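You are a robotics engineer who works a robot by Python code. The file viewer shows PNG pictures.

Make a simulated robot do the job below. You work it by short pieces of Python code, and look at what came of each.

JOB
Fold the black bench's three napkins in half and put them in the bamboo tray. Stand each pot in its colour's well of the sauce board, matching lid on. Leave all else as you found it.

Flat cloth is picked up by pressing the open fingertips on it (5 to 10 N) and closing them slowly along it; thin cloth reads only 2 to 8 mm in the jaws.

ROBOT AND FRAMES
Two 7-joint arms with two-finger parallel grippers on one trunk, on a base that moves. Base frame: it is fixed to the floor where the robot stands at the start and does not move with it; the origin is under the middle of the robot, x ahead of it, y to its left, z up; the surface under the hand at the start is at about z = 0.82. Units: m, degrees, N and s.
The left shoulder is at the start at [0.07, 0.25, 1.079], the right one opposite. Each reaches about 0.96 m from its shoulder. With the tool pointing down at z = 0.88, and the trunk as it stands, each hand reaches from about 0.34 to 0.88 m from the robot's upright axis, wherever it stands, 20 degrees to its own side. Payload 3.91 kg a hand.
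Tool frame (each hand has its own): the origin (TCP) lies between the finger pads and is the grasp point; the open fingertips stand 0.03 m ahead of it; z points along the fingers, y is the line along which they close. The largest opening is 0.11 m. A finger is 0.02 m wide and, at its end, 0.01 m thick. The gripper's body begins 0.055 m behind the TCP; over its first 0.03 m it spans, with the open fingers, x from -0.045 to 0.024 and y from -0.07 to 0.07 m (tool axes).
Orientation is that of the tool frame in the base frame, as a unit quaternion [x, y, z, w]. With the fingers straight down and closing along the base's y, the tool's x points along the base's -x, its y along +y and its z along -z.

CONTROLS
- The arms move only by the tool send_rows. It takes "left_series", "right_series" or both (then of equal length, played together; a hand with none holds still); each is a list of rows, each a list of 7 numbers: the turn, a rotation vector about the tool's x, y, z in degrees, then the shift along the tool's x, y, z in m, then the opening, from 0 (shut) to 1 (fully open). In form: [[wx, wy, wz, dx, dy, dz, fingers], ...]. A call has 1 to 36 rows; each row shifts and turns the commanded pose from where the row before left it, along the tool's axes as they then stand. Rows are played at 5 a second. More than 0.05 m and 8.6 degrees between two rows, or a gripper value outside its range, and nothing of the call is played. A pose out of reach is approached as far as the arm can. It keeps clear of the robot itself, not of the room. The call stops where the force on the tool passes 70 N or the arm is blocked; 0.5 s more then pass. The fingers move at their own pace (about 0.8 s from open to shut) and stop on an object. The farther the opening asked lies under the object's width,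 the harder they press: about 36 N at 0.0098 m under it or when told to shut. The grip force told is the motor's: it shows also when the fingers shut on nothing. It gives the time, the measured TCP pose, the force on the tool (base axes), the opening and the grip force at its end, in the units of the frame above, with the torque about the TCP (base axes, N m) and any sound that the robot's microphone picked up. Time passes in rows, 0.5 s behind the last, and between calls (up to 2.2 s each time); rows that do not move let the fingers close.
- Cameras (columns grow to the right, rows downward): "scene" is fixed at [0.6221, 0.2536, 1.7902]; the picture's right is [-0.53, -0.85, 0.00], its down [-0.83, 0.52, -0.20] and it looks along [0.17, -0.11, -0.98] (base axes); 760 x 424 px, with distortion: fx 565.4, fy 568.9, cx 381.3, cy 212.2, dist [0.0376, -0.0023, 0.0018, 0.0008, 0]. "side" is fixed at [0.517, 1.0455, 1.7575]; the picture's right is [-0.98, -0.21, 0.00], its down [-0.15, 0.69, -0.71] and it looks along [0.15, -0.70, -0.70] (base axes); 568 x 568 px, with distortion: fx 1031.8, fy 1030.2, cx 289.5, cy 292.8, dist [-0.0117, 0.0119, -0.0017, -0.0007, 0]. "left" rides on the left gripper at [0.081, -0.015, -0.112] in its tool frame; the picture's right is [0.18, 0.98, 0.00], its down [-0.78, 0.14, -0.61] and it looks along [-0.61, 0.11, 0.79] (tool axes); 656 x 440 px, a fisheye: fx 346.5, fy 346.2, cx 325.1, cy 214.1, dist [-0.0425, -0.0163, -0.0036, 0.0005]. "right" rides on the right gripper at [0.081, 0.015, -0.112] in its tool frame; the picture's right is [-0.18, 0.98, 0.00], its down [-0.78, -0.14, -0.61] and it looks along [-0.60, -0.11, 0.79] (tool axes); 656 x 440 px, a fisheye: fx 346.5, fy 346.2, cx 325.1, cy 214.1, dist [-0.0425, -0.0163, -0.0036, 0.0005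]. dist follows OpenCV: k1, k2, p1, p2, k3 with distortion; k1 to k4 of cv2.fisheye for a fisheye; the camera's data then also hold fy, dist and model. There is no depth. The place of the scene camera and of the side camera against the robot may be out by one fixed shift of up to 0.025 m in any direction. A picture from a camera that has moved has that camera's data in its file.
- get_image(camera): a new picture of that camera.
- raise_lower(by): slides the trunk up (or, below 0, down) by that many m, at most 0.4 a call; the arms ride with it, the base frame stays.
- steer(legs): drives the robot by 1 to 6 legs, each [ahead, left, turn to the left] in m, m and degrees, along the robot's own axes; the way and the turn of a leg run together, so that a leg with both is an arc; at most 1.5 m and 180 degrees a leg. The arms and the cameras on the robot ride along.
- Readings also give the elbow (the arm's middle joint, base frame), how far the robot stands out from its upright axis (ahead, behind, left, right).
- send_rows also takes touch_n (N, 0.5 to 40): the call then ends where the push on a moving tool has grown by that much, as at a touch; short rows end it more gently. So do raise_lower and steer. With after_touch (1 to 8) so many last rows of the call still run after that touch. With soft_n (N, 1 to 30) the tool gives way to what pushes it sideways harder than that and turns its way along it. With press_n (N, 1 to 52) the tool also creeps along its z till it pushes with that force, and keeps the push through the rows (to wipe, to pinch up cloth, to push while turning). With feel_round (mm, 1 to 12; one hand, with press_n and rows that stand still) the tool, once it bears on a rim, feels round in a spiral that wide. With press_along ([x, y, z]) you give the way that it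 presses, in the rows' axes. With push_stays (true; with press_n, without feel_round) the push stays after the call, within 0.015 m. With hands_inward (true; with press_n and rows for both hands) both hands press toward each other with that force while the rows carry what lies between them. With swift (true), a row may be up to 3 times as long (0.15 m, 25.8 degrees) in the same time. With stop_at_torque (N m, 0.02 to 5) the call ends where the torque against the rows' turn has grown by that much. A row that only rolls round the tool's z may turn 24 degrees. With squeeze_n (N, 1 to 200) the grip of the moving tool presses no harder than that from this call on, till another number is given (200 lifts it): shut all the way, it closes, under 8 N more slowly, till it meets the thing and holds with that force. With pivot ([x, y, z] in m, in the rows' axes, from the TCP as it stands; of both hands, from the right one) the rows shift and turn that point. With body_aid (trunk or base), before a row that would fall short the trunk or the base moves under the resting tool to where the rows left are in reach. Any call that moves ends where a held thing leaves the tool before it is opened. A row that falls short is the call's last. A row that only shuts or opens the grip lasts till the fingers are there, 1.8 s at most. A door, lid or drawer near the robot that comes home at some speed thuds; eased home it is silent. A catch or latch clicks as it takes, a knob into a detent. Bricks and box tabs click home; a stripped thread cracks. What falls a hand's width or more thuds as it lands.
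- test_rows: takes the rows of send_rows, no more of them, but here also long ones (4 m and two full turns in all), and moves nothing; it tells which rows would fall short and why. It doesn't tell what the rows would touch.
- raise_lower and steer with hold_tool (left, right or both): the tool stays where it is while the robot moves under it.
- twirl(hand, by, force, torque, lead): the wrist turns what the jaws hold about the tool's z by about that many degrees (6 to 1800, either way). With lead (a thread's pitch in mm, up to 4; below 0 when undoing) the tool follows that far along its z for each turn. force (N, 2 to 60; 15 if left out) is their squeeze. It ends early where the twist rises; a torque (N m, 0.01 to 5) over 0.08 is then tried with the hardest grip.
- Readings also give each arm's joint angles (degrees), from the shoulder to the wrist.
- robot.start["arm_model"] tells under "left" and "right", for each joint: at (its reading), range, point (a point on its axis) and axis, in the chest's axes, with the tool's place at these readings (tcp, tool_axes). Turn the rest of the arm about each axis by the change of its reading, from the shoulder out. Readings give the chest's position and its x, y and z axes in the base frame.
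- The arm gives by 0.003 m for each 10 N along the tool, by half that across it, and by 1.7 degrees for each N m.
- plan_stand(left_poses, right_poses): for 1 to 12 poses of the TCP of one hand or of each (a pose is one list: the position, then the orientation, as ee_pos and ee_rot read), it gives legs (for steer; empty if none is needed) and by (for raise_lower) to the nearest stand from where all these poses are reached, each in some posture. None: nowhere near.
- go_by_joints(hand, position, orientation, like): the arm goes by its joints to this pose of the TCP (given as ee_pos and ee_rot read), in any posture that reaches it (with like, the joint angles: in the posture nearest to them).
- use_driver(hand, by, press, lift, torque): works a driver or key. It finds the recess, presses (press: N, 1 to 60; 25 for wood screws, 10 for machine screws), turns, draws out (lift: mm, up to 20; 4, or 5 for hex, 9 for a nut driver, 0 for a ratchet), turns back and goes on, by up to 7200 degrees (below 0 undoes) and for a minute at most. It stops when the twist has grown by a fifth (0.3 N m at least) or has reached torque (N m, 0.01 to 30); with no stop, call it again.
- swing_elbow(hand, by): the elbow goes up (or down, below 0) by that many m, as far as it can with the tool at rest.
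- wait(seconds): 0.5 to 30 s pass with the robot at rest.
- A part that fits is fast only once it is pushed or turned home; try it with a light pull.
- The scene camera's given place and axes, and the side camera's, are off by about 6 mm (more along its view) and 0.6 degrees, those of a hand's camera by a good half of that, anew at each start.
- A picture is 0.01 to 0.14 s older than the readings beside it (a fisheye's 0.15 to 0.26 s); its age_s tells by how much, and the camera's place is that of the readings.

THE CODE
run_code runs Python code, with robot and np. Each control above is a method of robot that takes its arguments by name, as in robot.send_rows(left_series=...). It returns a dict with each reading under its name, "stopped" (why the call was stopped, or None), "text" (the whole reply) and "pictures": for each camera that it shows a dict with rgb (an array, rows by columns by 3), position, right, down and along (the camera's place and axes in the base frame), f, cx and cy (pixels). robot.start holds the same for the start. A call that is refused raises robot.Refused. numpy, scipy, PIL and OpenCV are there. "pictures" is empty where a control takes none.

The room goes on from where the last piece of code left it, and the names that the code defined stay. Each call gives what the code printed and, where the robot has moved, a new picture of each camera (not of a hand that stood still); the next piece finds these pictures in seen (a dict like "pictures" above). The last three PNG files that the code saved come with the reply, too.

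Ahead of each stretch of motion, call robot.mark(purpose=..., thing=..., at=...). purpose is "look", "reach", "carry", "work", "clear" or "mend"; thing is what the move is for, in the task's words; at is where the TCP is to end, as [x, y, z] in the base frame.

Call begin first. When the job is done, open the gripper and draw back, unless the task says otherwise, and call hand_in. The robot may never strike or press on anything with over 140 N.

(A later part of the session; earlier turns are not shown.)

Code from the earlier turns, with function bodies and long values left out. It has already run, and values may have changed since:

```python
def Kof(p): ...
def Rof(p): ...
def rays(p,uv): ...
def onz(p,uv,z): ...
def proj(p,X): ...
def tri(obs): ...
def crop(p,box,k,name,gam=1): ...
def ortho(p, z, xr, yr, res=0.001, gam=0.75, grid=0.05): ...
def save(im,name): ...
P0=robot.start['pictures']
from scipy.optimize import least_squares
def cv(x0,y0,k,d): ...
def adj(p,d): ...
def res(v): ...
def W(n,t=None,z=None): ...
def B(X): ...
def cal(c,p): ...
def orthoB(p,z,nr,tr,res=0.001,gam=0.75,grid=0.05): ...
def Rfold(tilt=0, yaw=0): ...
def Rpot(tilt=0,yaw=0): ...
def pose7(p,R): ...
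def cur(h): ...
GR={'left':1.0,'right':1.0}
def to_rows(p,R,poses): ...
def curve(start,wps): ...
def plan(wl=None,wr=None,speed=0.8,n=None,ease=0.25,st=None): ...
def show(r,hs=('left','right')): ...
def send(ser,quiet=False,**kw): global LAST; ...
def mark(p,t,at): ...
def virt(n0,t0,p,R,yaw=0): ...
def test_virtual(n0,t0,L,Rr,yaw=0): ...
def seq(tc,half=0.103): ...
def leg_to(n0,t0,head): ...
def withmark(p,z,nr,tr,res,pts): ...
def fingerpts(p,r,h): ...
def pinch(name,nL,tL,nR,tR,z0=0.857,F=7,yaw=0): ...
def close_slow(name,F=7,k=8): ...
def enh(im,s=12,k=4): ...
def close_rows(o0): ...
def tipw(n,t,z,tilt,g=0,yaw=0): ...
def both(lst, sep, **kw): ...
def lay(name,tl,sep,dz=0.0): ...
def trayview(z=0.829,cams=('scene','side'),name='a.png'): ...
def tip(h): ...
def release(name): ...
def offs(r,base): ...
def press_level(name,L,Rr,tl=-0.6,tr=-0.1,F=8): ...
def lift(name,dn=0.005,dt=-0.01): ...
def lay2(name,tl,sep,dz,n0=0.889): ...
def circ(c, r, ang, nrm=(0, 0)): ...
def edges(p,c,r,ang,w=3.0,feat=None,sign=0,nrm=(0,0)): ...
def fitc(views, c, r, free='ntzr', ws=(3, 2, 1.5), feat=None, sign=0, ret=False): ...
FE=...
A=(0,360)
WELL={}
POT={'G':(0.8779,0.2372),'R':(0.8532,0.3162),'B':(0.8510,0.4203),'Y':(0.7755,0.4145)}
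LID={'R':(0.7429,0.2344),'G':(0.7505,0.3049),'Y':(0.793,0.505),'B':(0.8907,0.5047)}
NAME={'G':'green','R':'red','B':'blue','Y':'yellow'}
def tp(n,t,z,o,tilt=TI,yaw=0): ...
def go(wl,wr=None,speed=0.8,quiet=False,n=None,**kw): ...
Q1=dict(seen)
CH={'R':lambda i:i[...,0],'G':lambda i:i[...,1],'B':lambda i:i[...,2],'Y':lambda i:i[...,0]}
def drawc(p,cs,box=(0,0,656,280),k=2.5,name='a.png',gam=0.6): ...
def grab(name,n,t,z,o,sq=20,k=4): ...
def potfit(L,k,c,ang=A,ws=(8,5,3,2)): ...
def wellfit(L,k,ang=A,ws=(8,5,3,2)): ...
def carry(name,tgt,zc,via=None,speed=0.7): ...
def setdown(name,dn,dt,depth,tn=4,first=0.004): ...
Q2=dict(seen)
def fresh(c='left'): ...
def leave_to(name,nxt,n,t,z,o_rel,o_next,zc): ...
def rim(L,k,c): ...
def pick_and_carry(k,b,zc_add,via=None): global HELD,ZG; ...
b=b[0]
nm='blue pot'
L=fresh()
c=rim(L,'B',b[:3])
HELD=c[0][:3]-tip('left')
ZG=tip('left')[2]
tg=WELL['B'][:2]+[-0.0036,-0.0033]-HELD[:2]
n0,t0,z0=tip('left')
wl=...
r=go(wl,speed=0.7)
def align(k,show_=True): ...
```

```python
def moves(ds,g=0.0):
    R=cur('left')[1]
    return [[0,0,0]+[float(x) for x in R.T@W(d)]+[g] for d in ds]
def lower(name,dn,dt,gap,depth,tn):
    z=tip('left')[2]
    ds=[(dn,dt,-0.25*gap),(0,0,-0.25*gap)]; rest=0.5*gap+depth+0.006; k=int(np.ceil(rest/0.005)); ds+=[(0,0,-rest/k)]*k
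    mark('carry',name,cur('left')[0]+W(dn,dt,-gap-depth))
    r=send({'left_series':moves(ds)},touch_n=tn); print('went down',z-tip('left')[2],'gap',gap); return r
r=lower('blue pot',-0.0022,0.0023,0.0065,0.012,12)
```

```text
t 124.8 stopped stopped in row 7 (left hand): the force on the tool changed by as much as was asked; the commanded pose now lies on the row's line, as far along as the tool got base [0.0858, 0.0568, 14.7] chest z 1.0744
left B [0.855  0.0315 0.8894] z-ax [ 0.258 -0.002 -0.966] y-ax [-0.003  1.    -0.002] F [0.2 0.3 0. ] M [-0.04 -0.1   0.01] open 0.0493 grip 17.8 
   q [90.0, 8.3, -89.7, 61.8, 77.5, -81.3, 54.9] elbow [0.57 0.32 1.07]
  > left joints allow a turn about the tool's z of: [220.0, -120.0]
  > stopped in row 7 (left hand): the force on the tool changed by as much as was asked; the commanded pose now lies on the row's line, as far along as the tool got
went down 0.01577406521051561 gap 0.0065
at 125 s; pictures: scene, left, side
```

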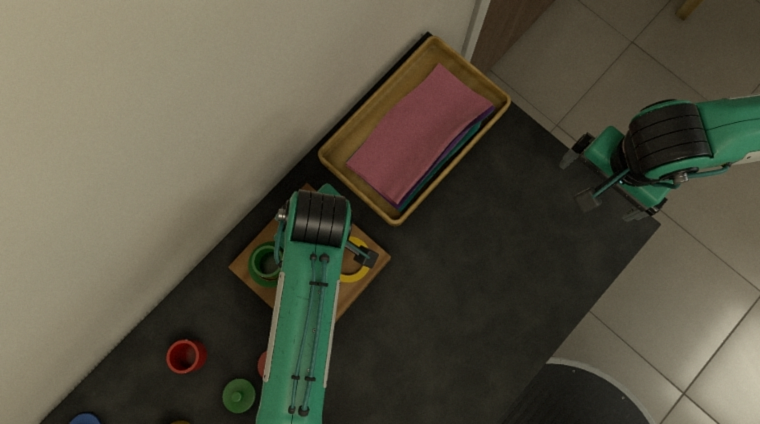

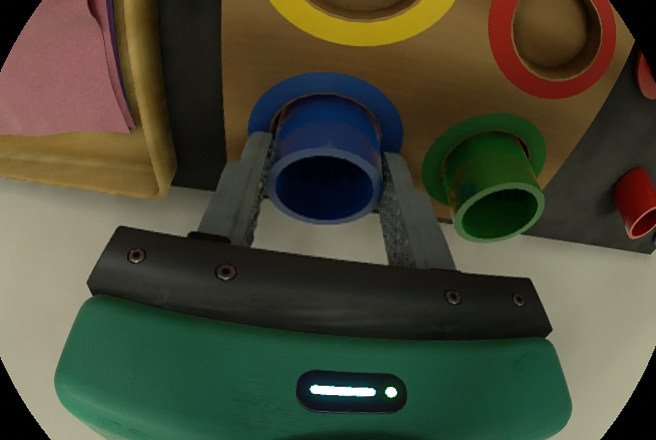

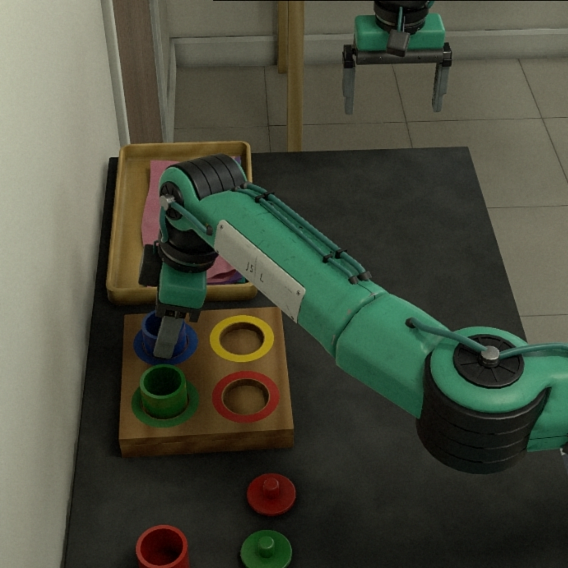

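```python
def transit(name,nxt,wps,o_rel,zgrab):
    n0,t0,z0=tip('left')
    ser=plan([tp(*w) for w in wps],speed=0.8,st={'left':(*cur('left'),o_rel/0.11)})
    tt=robot.test_rows(**ser)['text']
    if not tt.startswith('every'): raise RuntimeError(tt)
    mark('clear',name,tp(*wps[0])[0])
    k=3
    send({'left_series':[[0,0,0,0,0,0,o_rel/0.11]]},quiet=True)
    w=wps[-1]; mark('reach',nxt,tp(w[0],w[1],zgrab,w[3])[0])
    return send(ser)
n0,t0,z0=tip('left'); n,t=POT['Y']
r=transit('blue pot','yellow pot',[(n0,t0,0.887,0.066),(n0-0.01,t0+0.03,0.902,0.066),(0.81,0.24,0.90,0.067),(n+0.001,t-0.003,0.875,0.067)],0.066,0.838)
```

```text
t 129.6 stopped None base [0.0858, 0.0568, 14.7] chest z 1.0764
left B [0.7691 0.4116 0.9049] z-ax [ 0.258  0.    -0.966] y-ax [-0.003  1.    -0.   ] F [-0.5  0.1 -0.1] M [-0.01 -0.06  0.  ] open 0.0663 grip 0.1 
   q [87.4, 57.1, -84.3, 92.2, 80.0, -81.2, 35.7] elbow [0.4  0.61 1.07]
  > left joints allow a turn about the tool's z of: [200.0, -140.0]
at 130 s; pictures: scene, left, side
```

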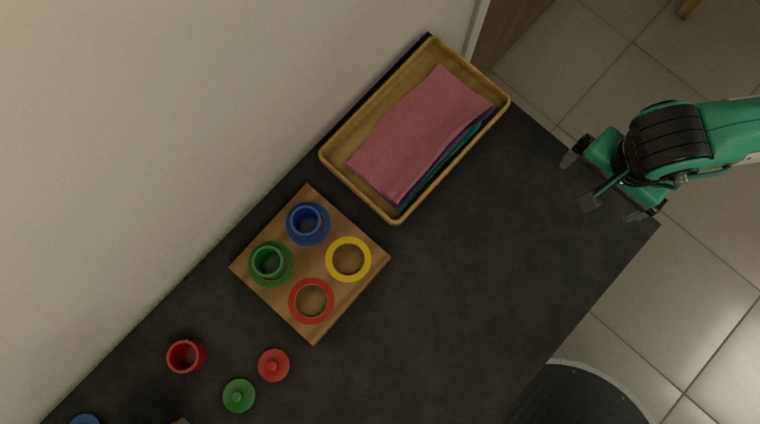

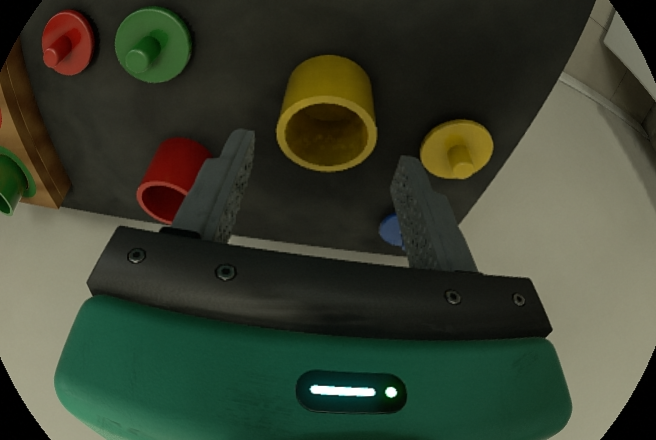

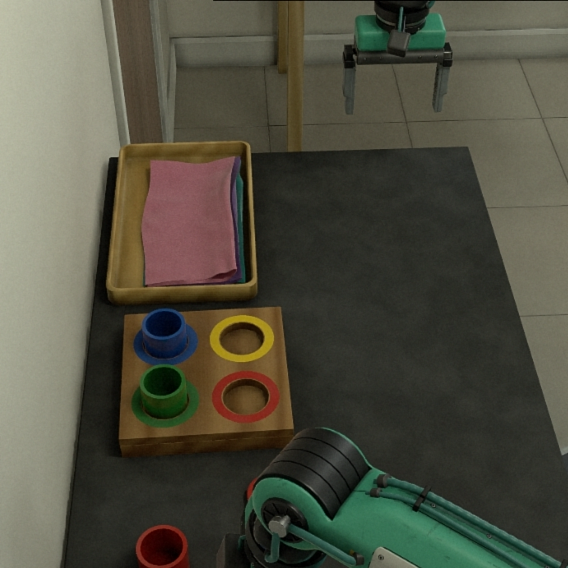

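```python
L=fresh(); b=rim(L,'Y',[POT['Y'][0]-0.003,POT['Y'][1]-0.003,0.8578]); print(b)
assert b[2]>0.8 and abs(b[0][2]-0.858)<0.003
r=pick_and_carry('Y',b[0],0.05)
```

```text
(array([0.7715, 0.4103, 0.8589, 0.0206]), np.float64(0.14), np.float64(0.99))
t 131.8 stopped None base [0.0858, 0.0568, 14.7] chest z 1.0738
left B [0.7698 0.4106 0.8683] z-ax [ 0.256  0.001 -0.967] y-ax [0.006 1.    0.003] F [-0.5 -0.1  0.3] M [-0.09 -0.06 -0.01] open 0.0494 grip 17.1 
   q [85.9, 57.0, -87.1, 92.0, 78.8, -77.3, 35.8] elbow [0.4  0.61 1.06]
  > left_mean force: [-0.33, 0.23, 0.02]
  > right_mean force: [-0.21, 0.0, -0.15]
  > left joints allow a turn about the tool's z of: [200.0, -140.0]
held [-0.0058 -0.0006  0.0197] (np.float64(0.13), np.float64(0.99))
t 136.2 stopped None base [0.0858, 0.0568, 14.7] chest z 1.0746
left B [0.7656 0.0262 0.906 ] z-ax [ 0.26   0.    -0.966] y-ax [-0.003  1.    -0.001] F [-0.7  0.5 -0.9] M [-0.05 -0.09 -0.01] open 0.0493 grip 17.0 
   q [90.4, 14.9, -88.0, 83.7, 75.8, -86.6, 69.3] elbow [0.56 0.37 1.08]
  > left joints allow a turn about the tool's z of: [240.0, -120.0]
at 136 s; pictures: scene, left, side
```

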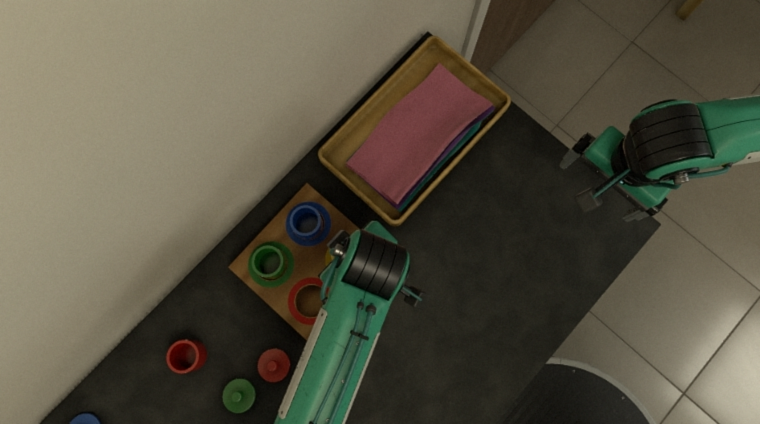

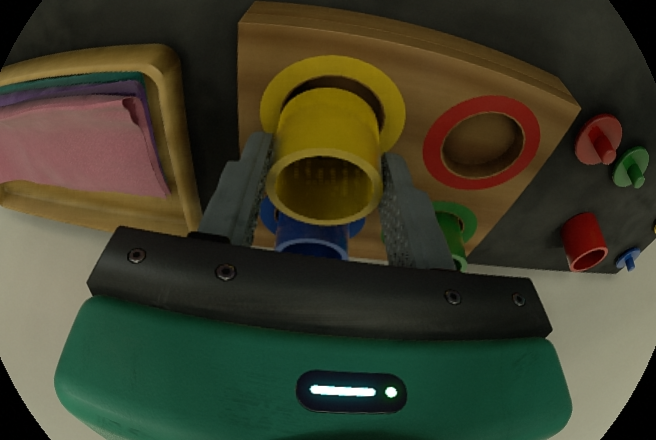

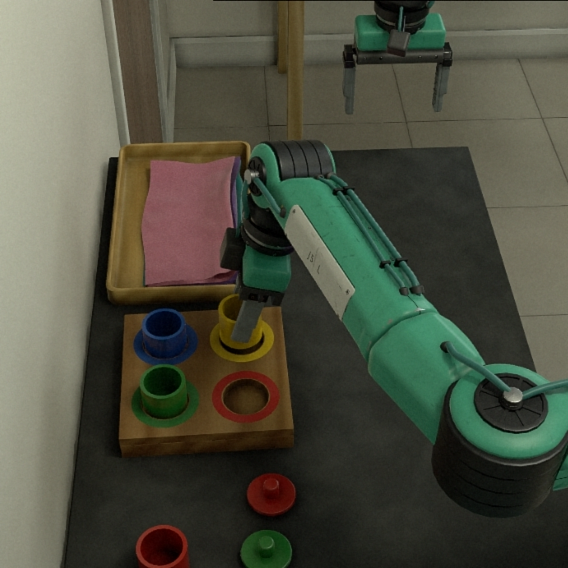

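```python
d1,d2=align('Y')
```

```text
rim (array([0.7674, 0.0255, 0.8966, 0.0206]), np.float64(0.19), np.float64(0.92)) 
bottom (array([0.7675, 0.0255, 0.8541, 0.025 ]), np.float64(0.13), np.float64(1.0)) 
well (array([0.7661, 0.0272, 0.8475, 0.038 ]), np.float64(0.13), np.float64(1.0)) 
diff rim [-0.0013  0.0017 -0.0491] diff bottom [-0.0014  0.0017 -0.0066] cam vs seen [0. 0. 0.]
at 136 s; pictures: a.png
```

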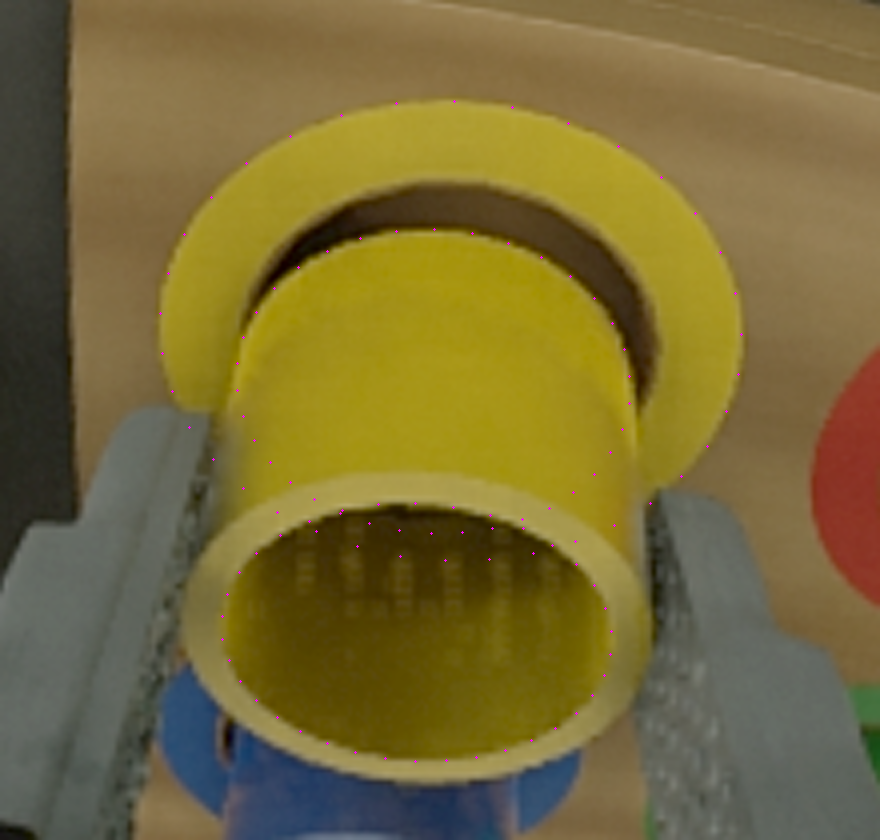

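```python
r=lower('yellow pot',-0.0013,0.0017,0.0066,0.010,6)
```

```text
t 138.0 stopped stopped in row 6 (left hand): the force on the tool changed by as much as was asked; the commanded pose now lies on the row's line, as far along as the tool got base [0.0858, 0.0568, 14.7] chest z 1.0746
left B [0.7641 0.0274 0.8901] z-ax [ 0.26   0.    -0.966] y-ax [-0.003  1.    -0.001] F [-0.2  0.6  0.5] M [-0.03  0.01  0.  ] open 0.0493 grip 17.1 
   q [89.0, 15.2, -88.4, 84.1, 74.6, -85.7, 69.7] elbow [0.56 0.37 1.07]
  > left joints allow a turn about the tool's z of: [240.0, -120.0]
  > stopped in row 6 (left hand): the force on the tool changed by as much as was asked; the commanded pose now lies on the row's line, as far along as the tool got
went down 0.015900000000000025 gap 0.0066
at 138 s; pictures: scene, left, side
```

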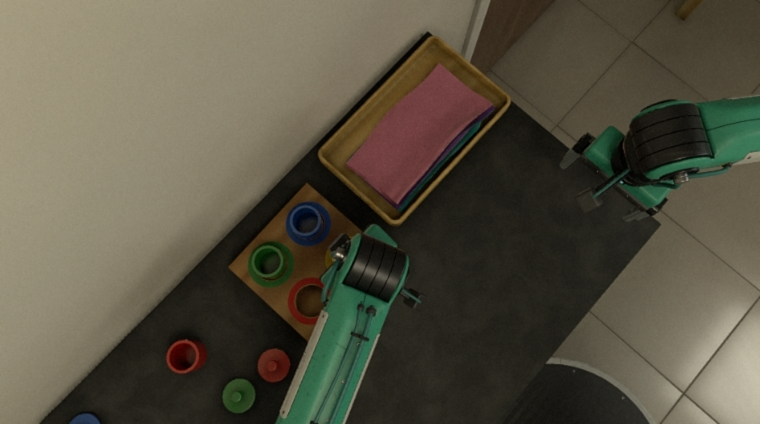

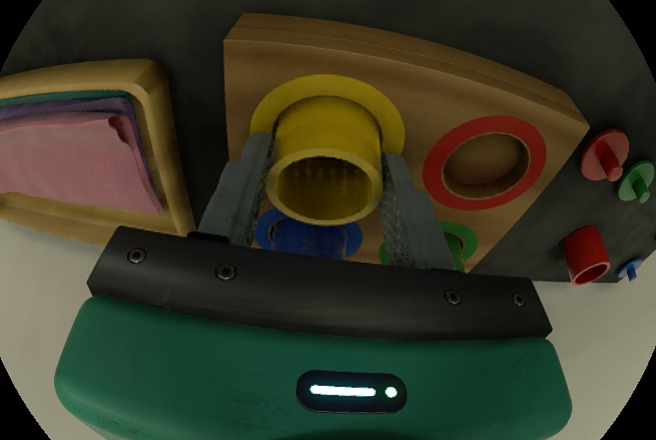

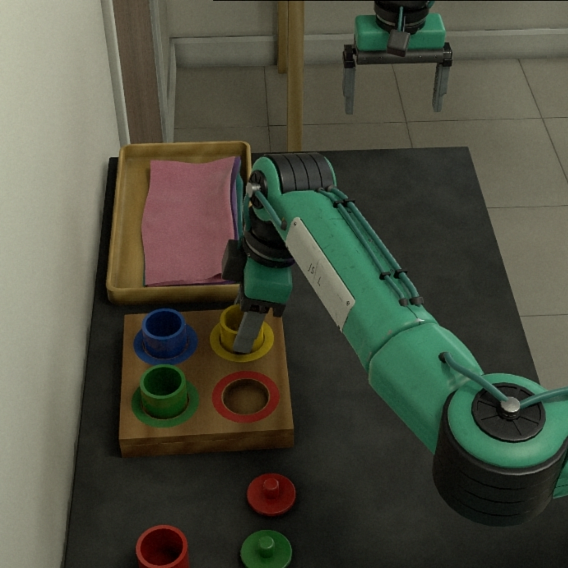

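```python
n0,t0,z0=tip('left'); n,t=POT['R']
r=transit('yellow pot','red pot',[(n0,t0,0.887,0.066),(n0+0.006,t0+0.03,0.902,0.066),(0.82,0.21,0.90,0.067),(n+0.001,t-0.003,0.875,0.067)],0.066,0.838)
L=fresh(); b=rim(L,'R',[POT['R'][0]-0.003,POT['R'][1]-0.003,0.8578]); print(b)
assert b[2]>0.8 and abs(b[0][2]-0.858)<0.003
r=pick_and_carry('R',b[0],0.05)
```

```text
t 141.8 stopped None base [0.0858, 0.0568, 14.7] chest z 1.0746
left B [0.8465 0.3145 0.905 ] z-ax [ 0.262  0.002 -0.965] y-ax [-0.003  1.     0.001] F [-0.9  0.1  0. ] M [-0.01 -0.11  0.  ] open 0.0663 grip 0.1 
   q [88.9, 40.0, -85.8, 77.5, 79.0, -81.1, 38.3] elbow [0.49 0.52 1.07]
  > left joints allow a turn about the tool's z of: [210.0, -130.0]
(array([0.8494, 0.3135, 0.8584, 0.0206]), np.float64(0.12), np.float64(1.0))
t 144.1 stopped None base [0.0858, 0.0568, 14.7] chest z 1.0746
left B [0.8474 0.3128 0.8678] z-ax [ 0.256 -0.    -0.967] y-ax [0.005 1.    0.001] F [-0.2  0.1 -0.2] M [-0.03 -0.1   0.  ] open 0.0493 grip 17.4 
   q [85.7, 39.7, -86.1, 77.1, 77.2, -78.4, 38.0] elbow [0.49 0.52 1.05]
  > left_mean force: [-0.42, 0.37, -0.17]
  > right_mean force: [-0.08, 0.17, -0.09]
  > left joints allow a turn about the tool's z of: [210.0, -130.0]
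held [-0.0056 -0.0005  0.0194] (np.float64(0.14), np.float64(0.96))
t 147.1 stopped None base [0.0858, 0.0568, 14.7] chest z 1.0691
left B [0.7631 0.1169 0.9058] z-ax [ 0.256  0.003 -0.967] y-ax [-0.003  1.     0.002] F [-0.4  0.3 -0.7] M [-0.03 -0.04 -0.01] open 0.0492 grip 17.7 
   q [90.4, 26.7, -87.2, 91.3, 76.8, -86.6, 65.1] elbow [0.53 0.44 1.07]
  > left joints allow a turn about the tool's z of: [230.0, -110.0]
at 147 s; pictures: scene, left, side
```

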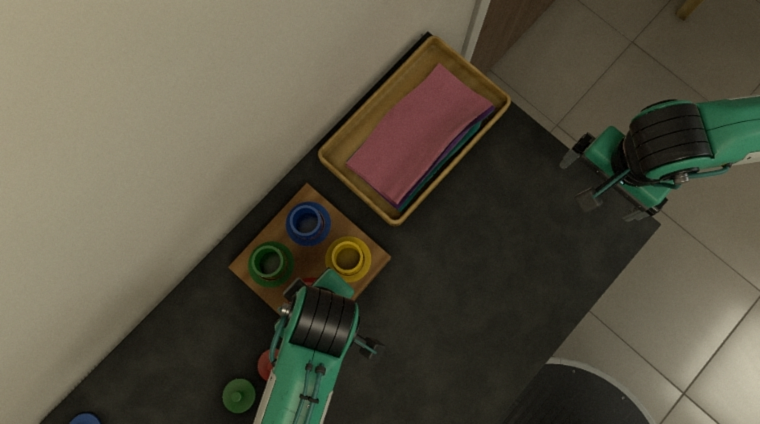

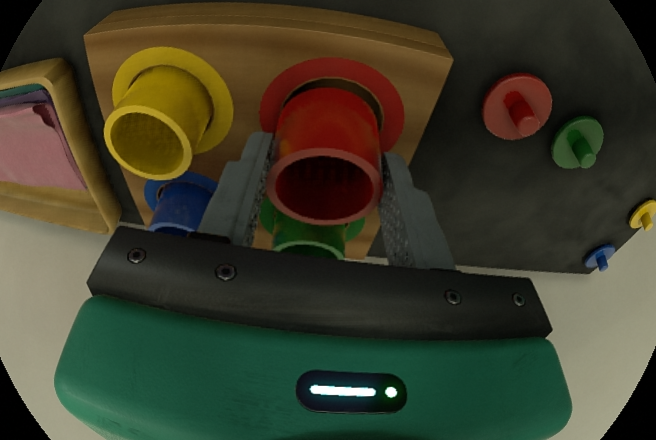

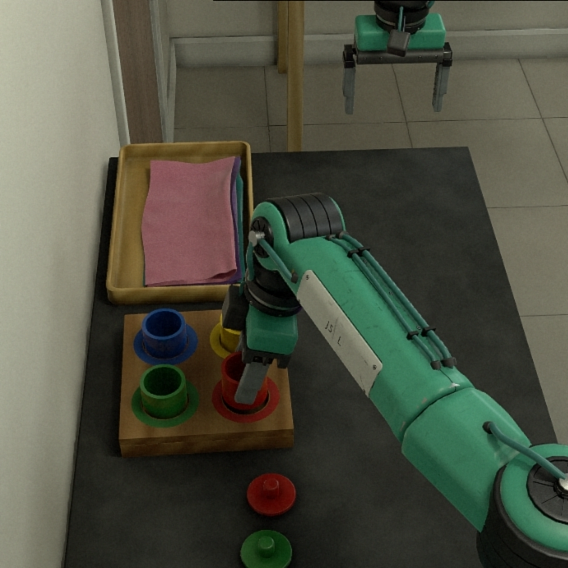

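```python
d1,d2=align('R')
```

```text
rim (array([0.7653, 0.1165, 0.8957, 0.0206]), np.float64(0.14), np.float64(0.95)) 
bottom (array([0.7651, 0.116 , 0.8532, 0.025 ]), np.float64(0.15), np.float64(0.91)) 
well (array([0.7644, 0.1181, 0.8471, 0.038 ]), np.float64(0.12), np.float64(0.96)) 
diff rim [-0.0009  0.0016 -0.0486] diff bottom [-0.0007  0.0021 -0.0061] cam vs seen [0. 0. 0.]
at 147 s; pictures: a.png
```

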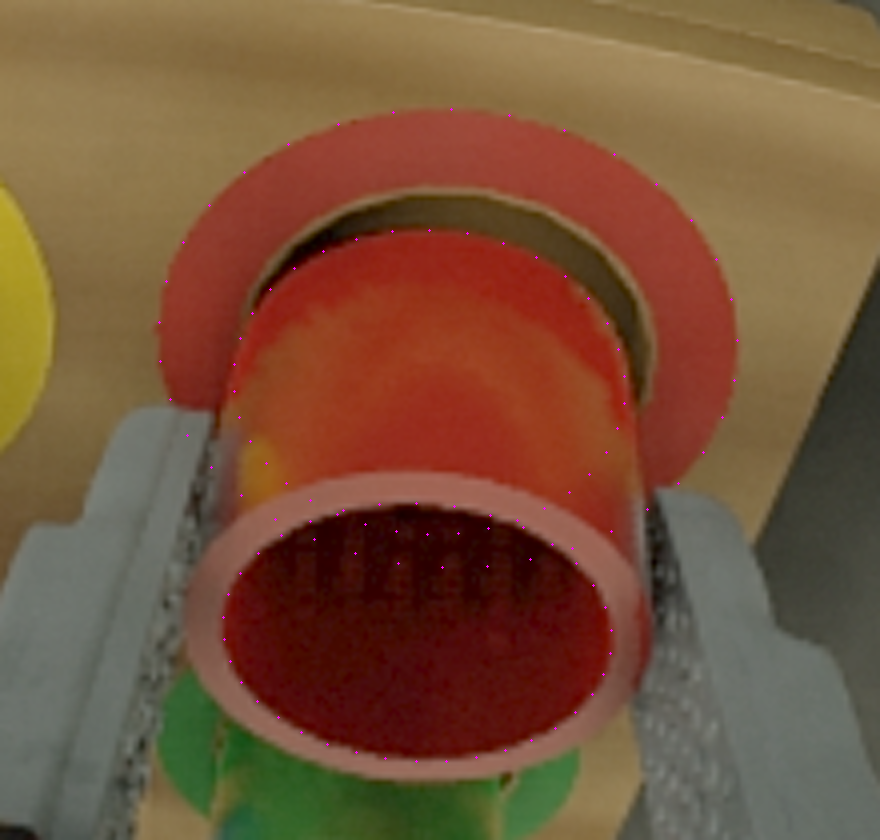

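```python
r=lower('red pot',-0.0008,0.0018,0.0061,0.010,6)
```

```text
t 149.0 stopped stopped in row 6 (left hand): the force on the tool changed by as much as was asked; the commanded pose now lies on the row's line, as far along as the tool got base [0.0858, 0.0568, 14.7] chest z 1.069
left B [0.7623 0.1184 0.8901] z-ax [ 0.256  0.003 -0.967] y-ax [-0.003  1.     0.002] F [0.3 0.1 0.1] M [-0.03 -0.07  0.  ] open 0.0492 grip 17.5 
   q [89.0, 26.9, -87.5, 91.6, 75.5, -85.7, 65.3] elbow [0.53 0.45 1.06]
  > left joints allow a turn about the tool's z of: [230.0, -110.0]
  > stopped in row 6 (left hand): the force on the tool changed by as much as was asked; the commanded pose now lies on the row's line, as far along as the tool got
went down 0.015700000000000047 gap 0.0061
at 149 s; pictures: scene, left, side
```

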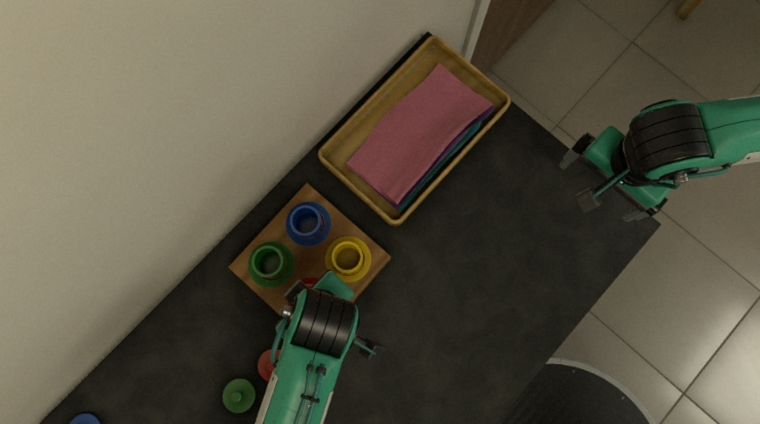

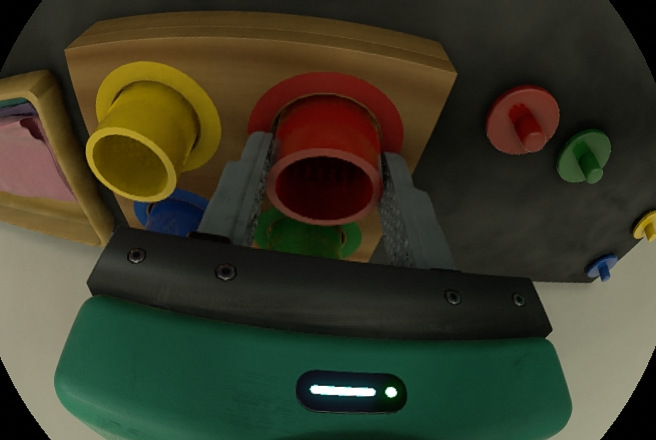

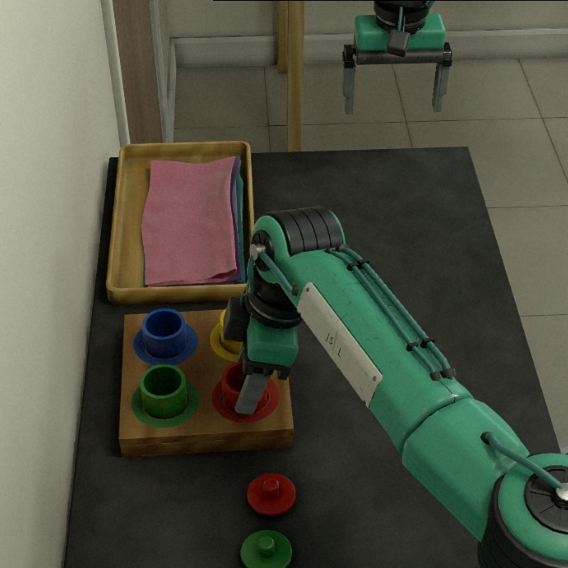

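```python
n0,t0,z0=tip('left'); n,t=LID['Y']
r=transit('red pot','yellow lid',[(n0,t0,0.887,0.066),(n0+0.002,t0+0.03,0.90,0.064),(0.783,0.36,0.89,0.04),(n+0.001,t-0.003,0.861,0.034)],0.066,0.829)
```

```text
t 153.5 stopped None base [0.0858, 0.0568, 14.7] chest z 1.0772
left B [0.786  0.5018 0.8888] z-ax [ 0.264 -0.003 -0.965] y-ax [ 0.003  1.    -0.002] F [-0.4  0.2 -0.4] M [-0.02 -0.06 -0.01] open 0.0352 grip 0.0 
   q [85.5, 60.7, -83.8, 82.5, 81.9, -77.5, 22.2] elbow [0.38 0.62 1.06]
  > left joints allow a turn about the tool's z of: [190.0, -150.0]
at 154 s; pictures: scene, left, side
```

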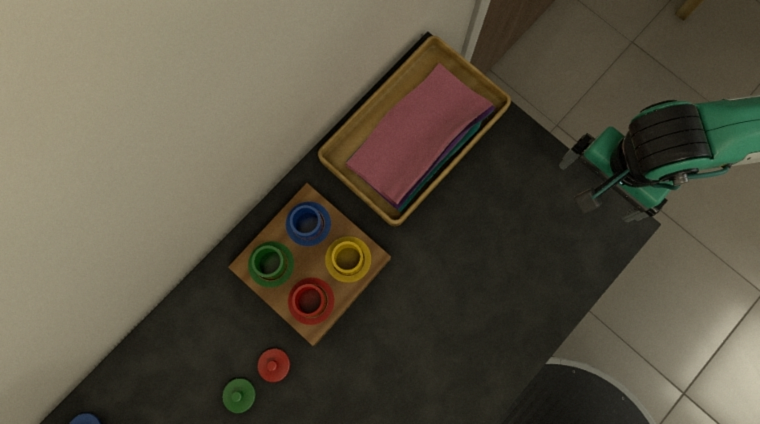

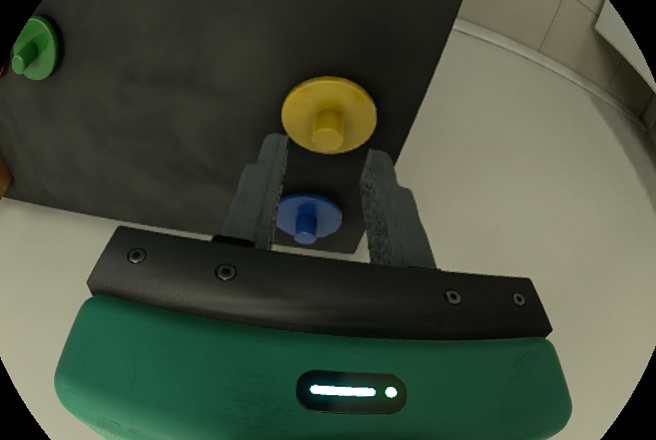

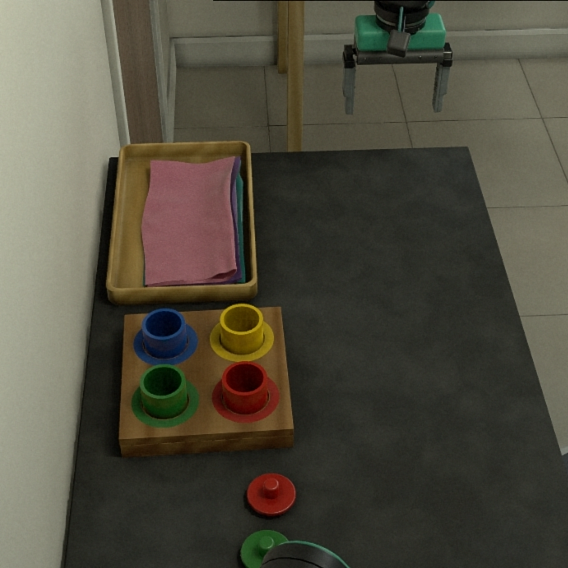

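```python
sc,sd=cal('scene',seen['scene']),cal('side',seen['side'])
RIM={}
for k in'GBYR':
    f=fitc([(sc,A),(sd,A)],[*WELL[k][:2],0.8845],0.0206,'ntz',feat=CH[k],sign=1); RIM[k]=f[0][:3]; print(k,f,f[0][:3]-WELL[k])
L=fresh(); Q3=L
c0=[LID['Y'][0]-0.004,LID['Y'][1]-0.003,0.8236]
top=fitc([(L,(-85,85))],c0,0.026,'ntz',ws=(8,5,3,2),feat=FE['Y'],sign=-1); print(top)
low=fitc([(L,(110,250))],top[0][:3]-[0,0,0.004],0.026,'z',ws=(4,2),feat=FE['Y'],sign=-1); print(low)
drawc(L,[top[0],low[0],np.r_[top[0][:2],top[0][2]+0.018,0.007]],box=(260,60,400,180),k=8)
```

```text
G (array([0.8581, 0.1211, 0.8846, 0.0206]), np.float64(0.12), np.float64(1.0)) [ 0.0005 -0.0008  0.0329]
B (array([0.8603, 0.0332, 0.8849, 0.0206]), np.float64(0.12), np.float64(1.0)) [-0.      0.0012  0.0327]
Y (array([0.77  , 0.0294, 0.885 , 0.0206]), np.float64(0.13), np.float64(1.0)) [-0.0004  0.0003  0.0328]
R (array([0.7679, 0.1203, 0.8846, 0.0206]), np.float64(0.12), np.float64(1.0)) [0.0003 0.0012 0.0329]
(array([0.7927, 0.5013, 0.8229, 0.026 ]), np.float64(0.1), np.float64(1.0))
(array([0.7927, 0.5013, 0.82  , 0.026 ]), np.float64(0.13), np.float64(1.0))
at 154 s; pictures: a.png
```

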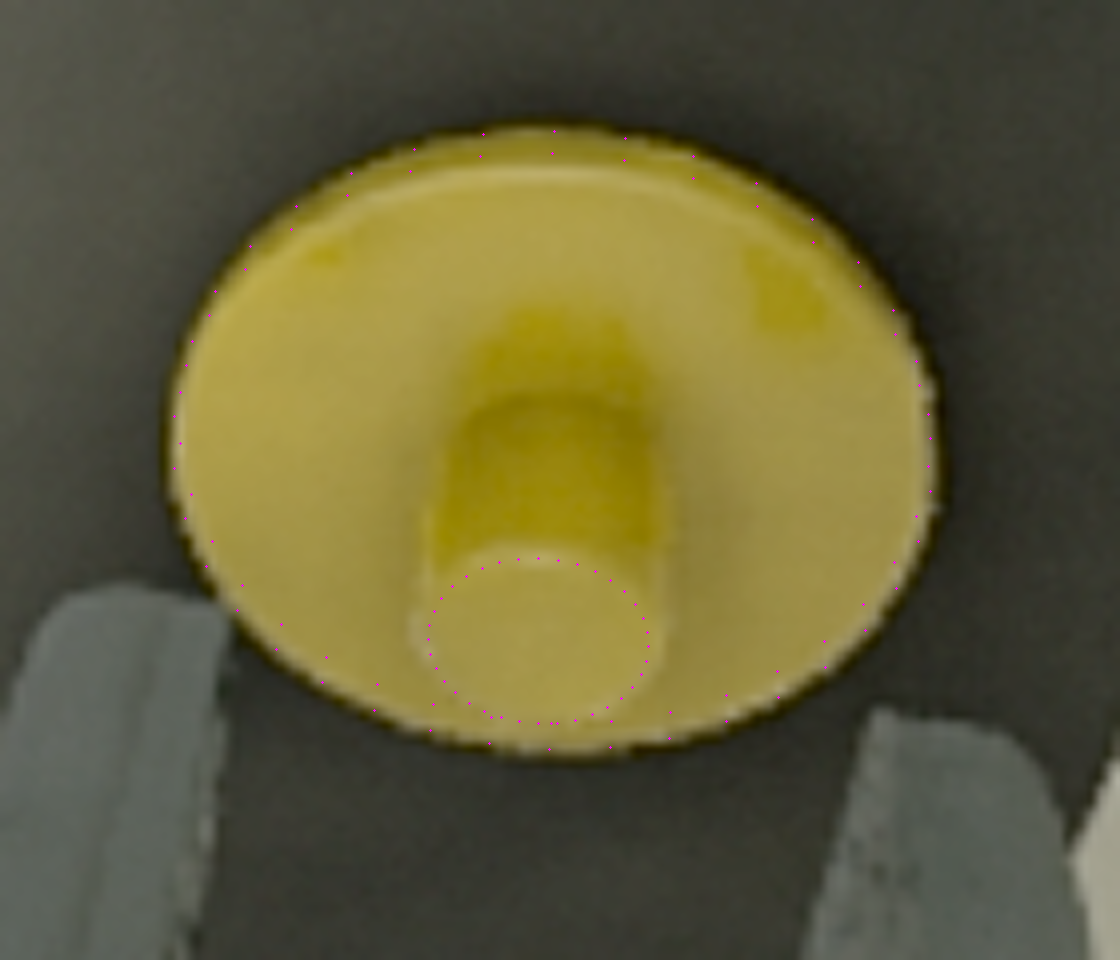

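```python
def lidfit(L,k,c,far=((-85,85),),ws=(8,5,3,2),free=3,zfix=None):
    x=np.array(c,float); h=0.003; r=0.026
    for w in ws:
        E=[(dz,)+edges(L,x+[0,0,dz],r,np.radians(np.arange(a[0],a[1],3.0)),w,FE[k] if k!='R' else (lambda i:i[...,0]-i[...,1]),-1) for dz,a in[(0,a) for a in far]+[(-h,(100,260))]]
        def f(v):
            y=np.r_[v,x[2]] if free==2 else v
            return np.concatenate([((proj(L,circ(y+[0,0,dz],r,an))-q)*nn).sum(1) for dz,q,nn,an in E if len(an)])
        s=least_squares(f,x[:free],loss='cauchy',f_scale=0.35,x_scale=0.001); x[:free]=s.x
    e=f(s.x); return x,np.median(np.abs(e)).round(2),(np.abs(e)<0.6).mean().round(2)
def pick_lid(k,c):
    global HELD,ZG,LIDC
    nm=NAME[k]+' lid'
    r=grab(nm,c[0]+0.0045,c[1]+0.0005,c[2]+0.0062,GR['left']*0.11,sq=200)
    assert 0.011<r['left_opening']<0.019
    L=fresh(); f=lidfit(L,k,c,far=((-85,-55),(55,85)),ws=(4,3,2)); f2=lidfit(L,k,c,far=((-85,-55),(55,85)),ws=(4,3,2),free=2)
    print('in hand',f,f2)
    x=(f[0]+f2[0])/2; HELD=x-tip('left'); ZG=tip('left')[2]; LIDC=(W(x)-L['position'])@Rof(L); print('held',HELD)
    drawc(L,[np.r_[x,0.026],np.r_[x-[0,0,0.003],0.026]],box=(240,70,420,220),k=5,name='b.png')
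    tg=RIM[k][:2]+[-0.0036,-0.002]-HELD[:2]
    n0,t0,z0=tip('left'); d=np.array([tg[0]-n0,tg[1]-t0]); D=np.linalg.norm(d); u=d/D; zc=z0+0.083
    P=lambda s,z:tp(n0+u[0]*s,t0+u[1]*s,z,0)
    s_up=min(D-0.075,(t0-0.20)/abs(u[1])) if t0>0.26 else 0.03
    wl=[P(0,z0+0.022),P(s_up*0.3,z0+0.058),P(s_up,zc),P(D-0.015,zc),P(D,z0+0.0715)]
    mark('carry',nm,wl[-1][0]); return go(wl,speed=0.7)
f=lidfit(Q3,'Y',top[0][:3]); print(f)
r=pick_lid('Y',f[0])
```

```text
(array([0.7928, 0.5014, 0.8228]), np.float64(0.12), np.float64(1.0))
t 155.3 stopped None base [0.0858, 0.0568, 14.7] chest z 1.0757
left B [0.79   0.5026 0.8586] z-ax [ 0.256  0.002 -0.967] y-ax [0.001 1.    0.002] F [-0.4  0.7  0.4] M [-0.05 -0.05 -0.01] open 0.0145 grip 36.0 
   q [84.8, 59.9, -86.9, 81.1, 82.0, -74.3, 22.1] elbow [0.39 0.62 1.06]
  > left_mean force: [-0.42, 0.2, -0.11]
  > right_mean force: [-0.01, 0.53, -0.03]
  > left joints allow a turn about the tool's z of: [190.0, -150.0]
in hand (array([0.7928, 0.5017, 0.8234]), np.float64(0.12), np.float64(0.97)) (array([0.7932, 0.5017, 0.8228]), np.float64(0.13), np.float64(0.96))
held [-0.0047 -0.0009 -0.0065]
t 160.5 stopped None base [0.0858, 0.0568, 14.7] chest z 1.0783
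left B [0.7644 0.0285 0.9311] z-ax [ 0.257 -0.006 -0.966] y-ax [ 0.004  1.    -0.006] F [-0.4  0.1 -0.5] M [-0.   -0.05  0.  ] open 0.0145 grip 36.4 
   q [91.7, 15.3, -86.6, 83.9, 77.2, -88.2, 68.5] elbow [0.56 0.37 1.09]
  > left joints allow a turn about the tool's z of: [240.0, -120.0]
at 161 s; pictures: scene, left, side, b.png
```

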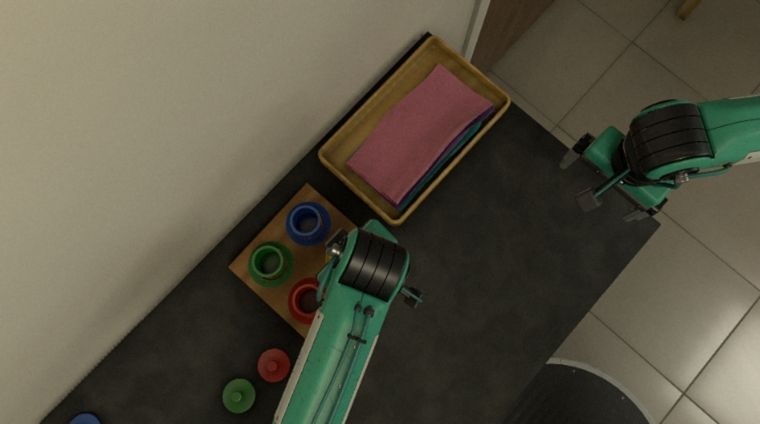

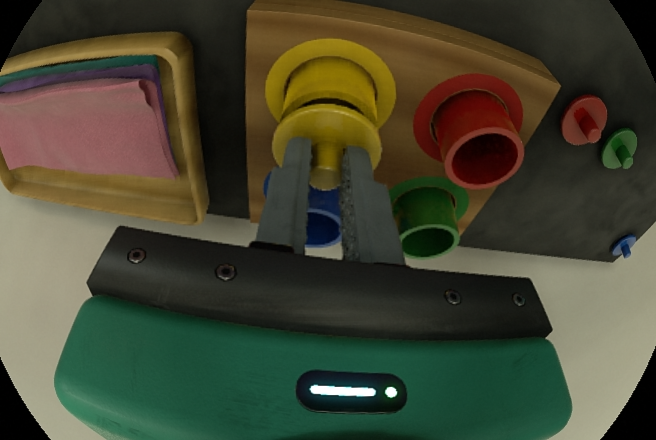

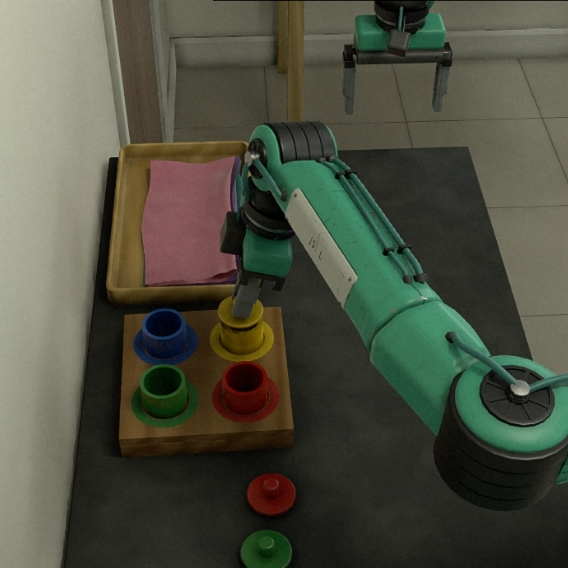

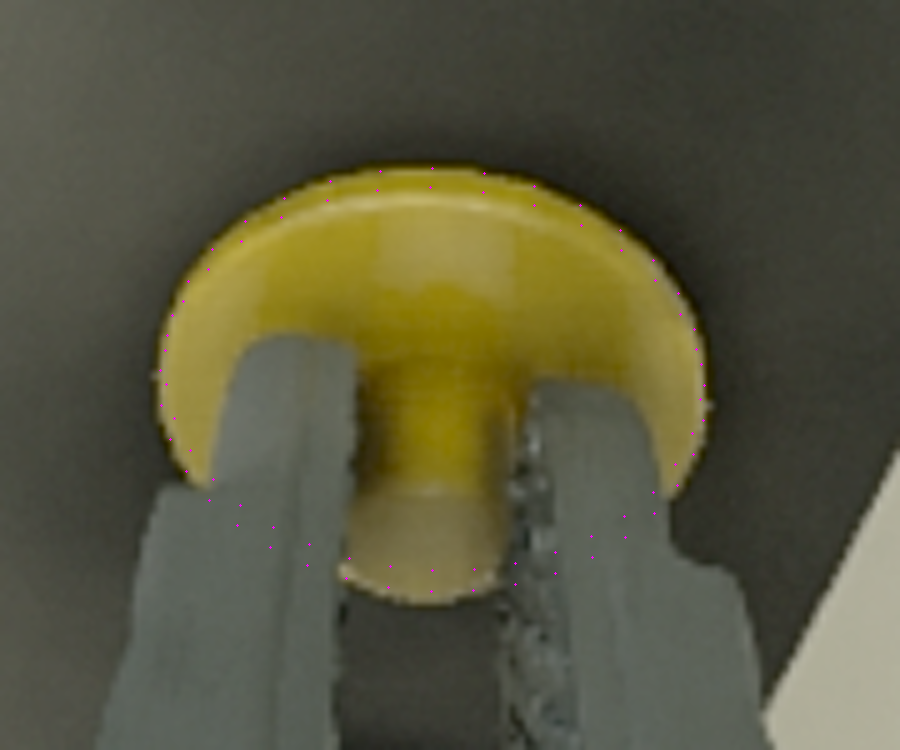

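```python
def align_lid(k):
    L=fresh(); lid=B(L['position']+Rof(L)@LIDC); w=wellfit(L,k,(85,275))
    rimc=w[0][:3]+RIM[k]-WELL[k]
    rf=fitc([(L,(140,220))],rimc,0.0206,'nt',ws=(2.5,2),feat=CH[k],sign=1)
    print('lid',lid,'well',w,'rim',rimc,'rim arc',rf,'\ndiff',rimc-lid,'diff arc',rf[0][:3]-lid)
    drawc(L,[np.r_[lid-[0,0,0.003],0.026],np.r_[rimc,0.025],np.r_[rimc,0.0206],w[0]],box=(245,25,415,205),k=6)
    return rimc-lid
d=align_lid('Y')
```

```text
lid [0.7673 0.0277 0.8955] well (array([0.7667, 0.0276, 0.8477, 0.038 ]), np.float64(0.12), np.float64(1.0)) rim [0.7663 0.0278 0.8805] rim arc (array([0.7665, 0.0282, 0.8805, 0.0206]), np.float64(0.14), np.float64(1.0)) 
diff [-0.001   0.0002 -0.015 ] diff arc [-0.0008  0.0005 -0.015 ]
at 161 s; pictures: a.png
```

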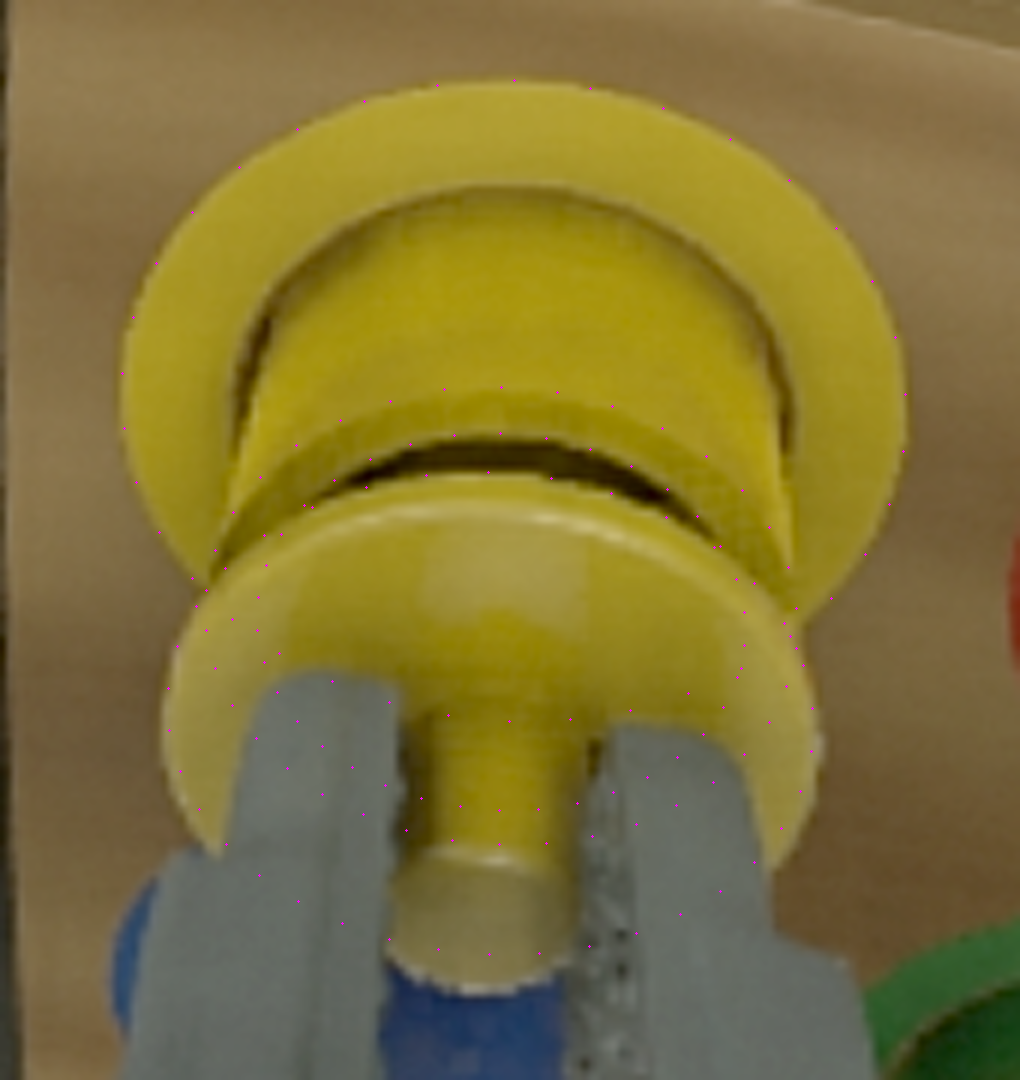

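```python
r=lower('yellow lid',-0.0009,0.0004,0.0075,0.004,5)
```

```text
t 162.2 stopped stopped in row 5 (left hand): the force on the tool changed by as much as was asked; the commanded pose now lies on the row's line, as far along as the tool got base [0.0858, 0.0568, 14.7] chest z 1.0782
left B [0.7633 0.0287 0.9184] z-ax [ 0.259 -0.006 -0.966] y-ax [ 0.004  1.    -0.006] F [-0.3  0.4  0.3] M [-0.07 -0.07 -0.01] open 0.0145 grip 36.2 
   q [90.5, 15.4, -86.9, 84.3, 76.2, -87.5, 68.8] elbow [0.56 0.37 1.08]
  > left joints allow a turn about the tool's z of: [240.0, -120.0]
  > stopped in row 5 (left hand): the force on the tool changed by as much as was asked; the commanded pose now lies on the row's line, as far along as the tool got
went down 0.012684718245164595 gap 0.0075
at 162 s; pictures: scene, left, side
```

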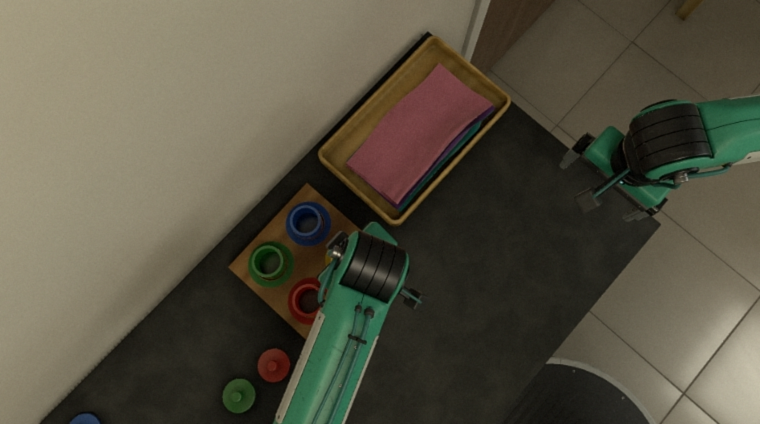

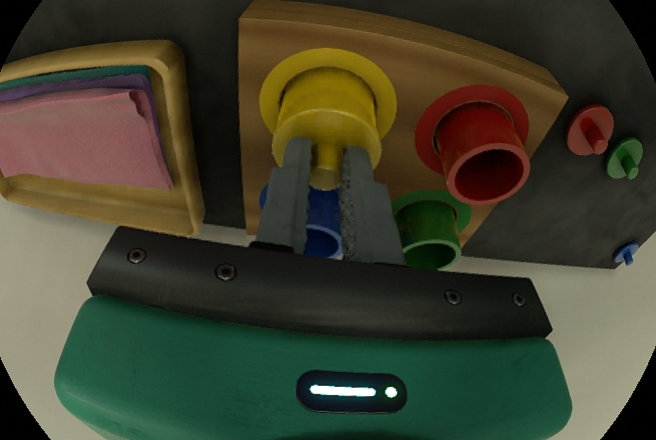

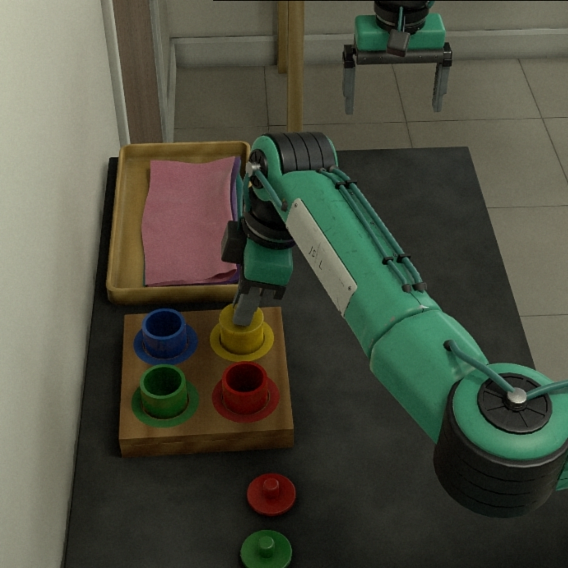

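```python
z_seat=tip('left')[2]; p_seat=cur('left')[0].copy()
mark('work','yellow lid',cur('left')[0])
R=cur('left')[1]
r=send({'left_series':[[0,0,0,0,0,0,0.0]]*5},press_n=38,press_along=[float(x) for x in R.T@np.array([0,0,-1.])])
print('sank',z_seat-tip('left')[2])
```

```text
t 163.6 stopped None base [0.0858, 0.0568, 14.7] chest z 1.0786
left B [0.7624 0.0288 0.9168] z-ax [ 0.279 -0.007 -0.96 ] y-ax [-0.     1.    -0.007] F [ 1.7  1.9 37.5] M [ 0.01 -0.27  0.  ] open 0.0145 grip 35.9 
   q [90.0, 15.5, -86.9, 84.5, 74.8, -86.9, 69.3] elbow [0.56 0.37 1.08]
  > left_mean force: [0.65, 1.42, 23.44]
  > right_mean force: [0.06, 0.18, -0.25]
  > left joints allow a turn about the tool's z of: [240.0, -120.0]
sank 0.0014377434832528735
at 164 s; pictures: scene, side
```

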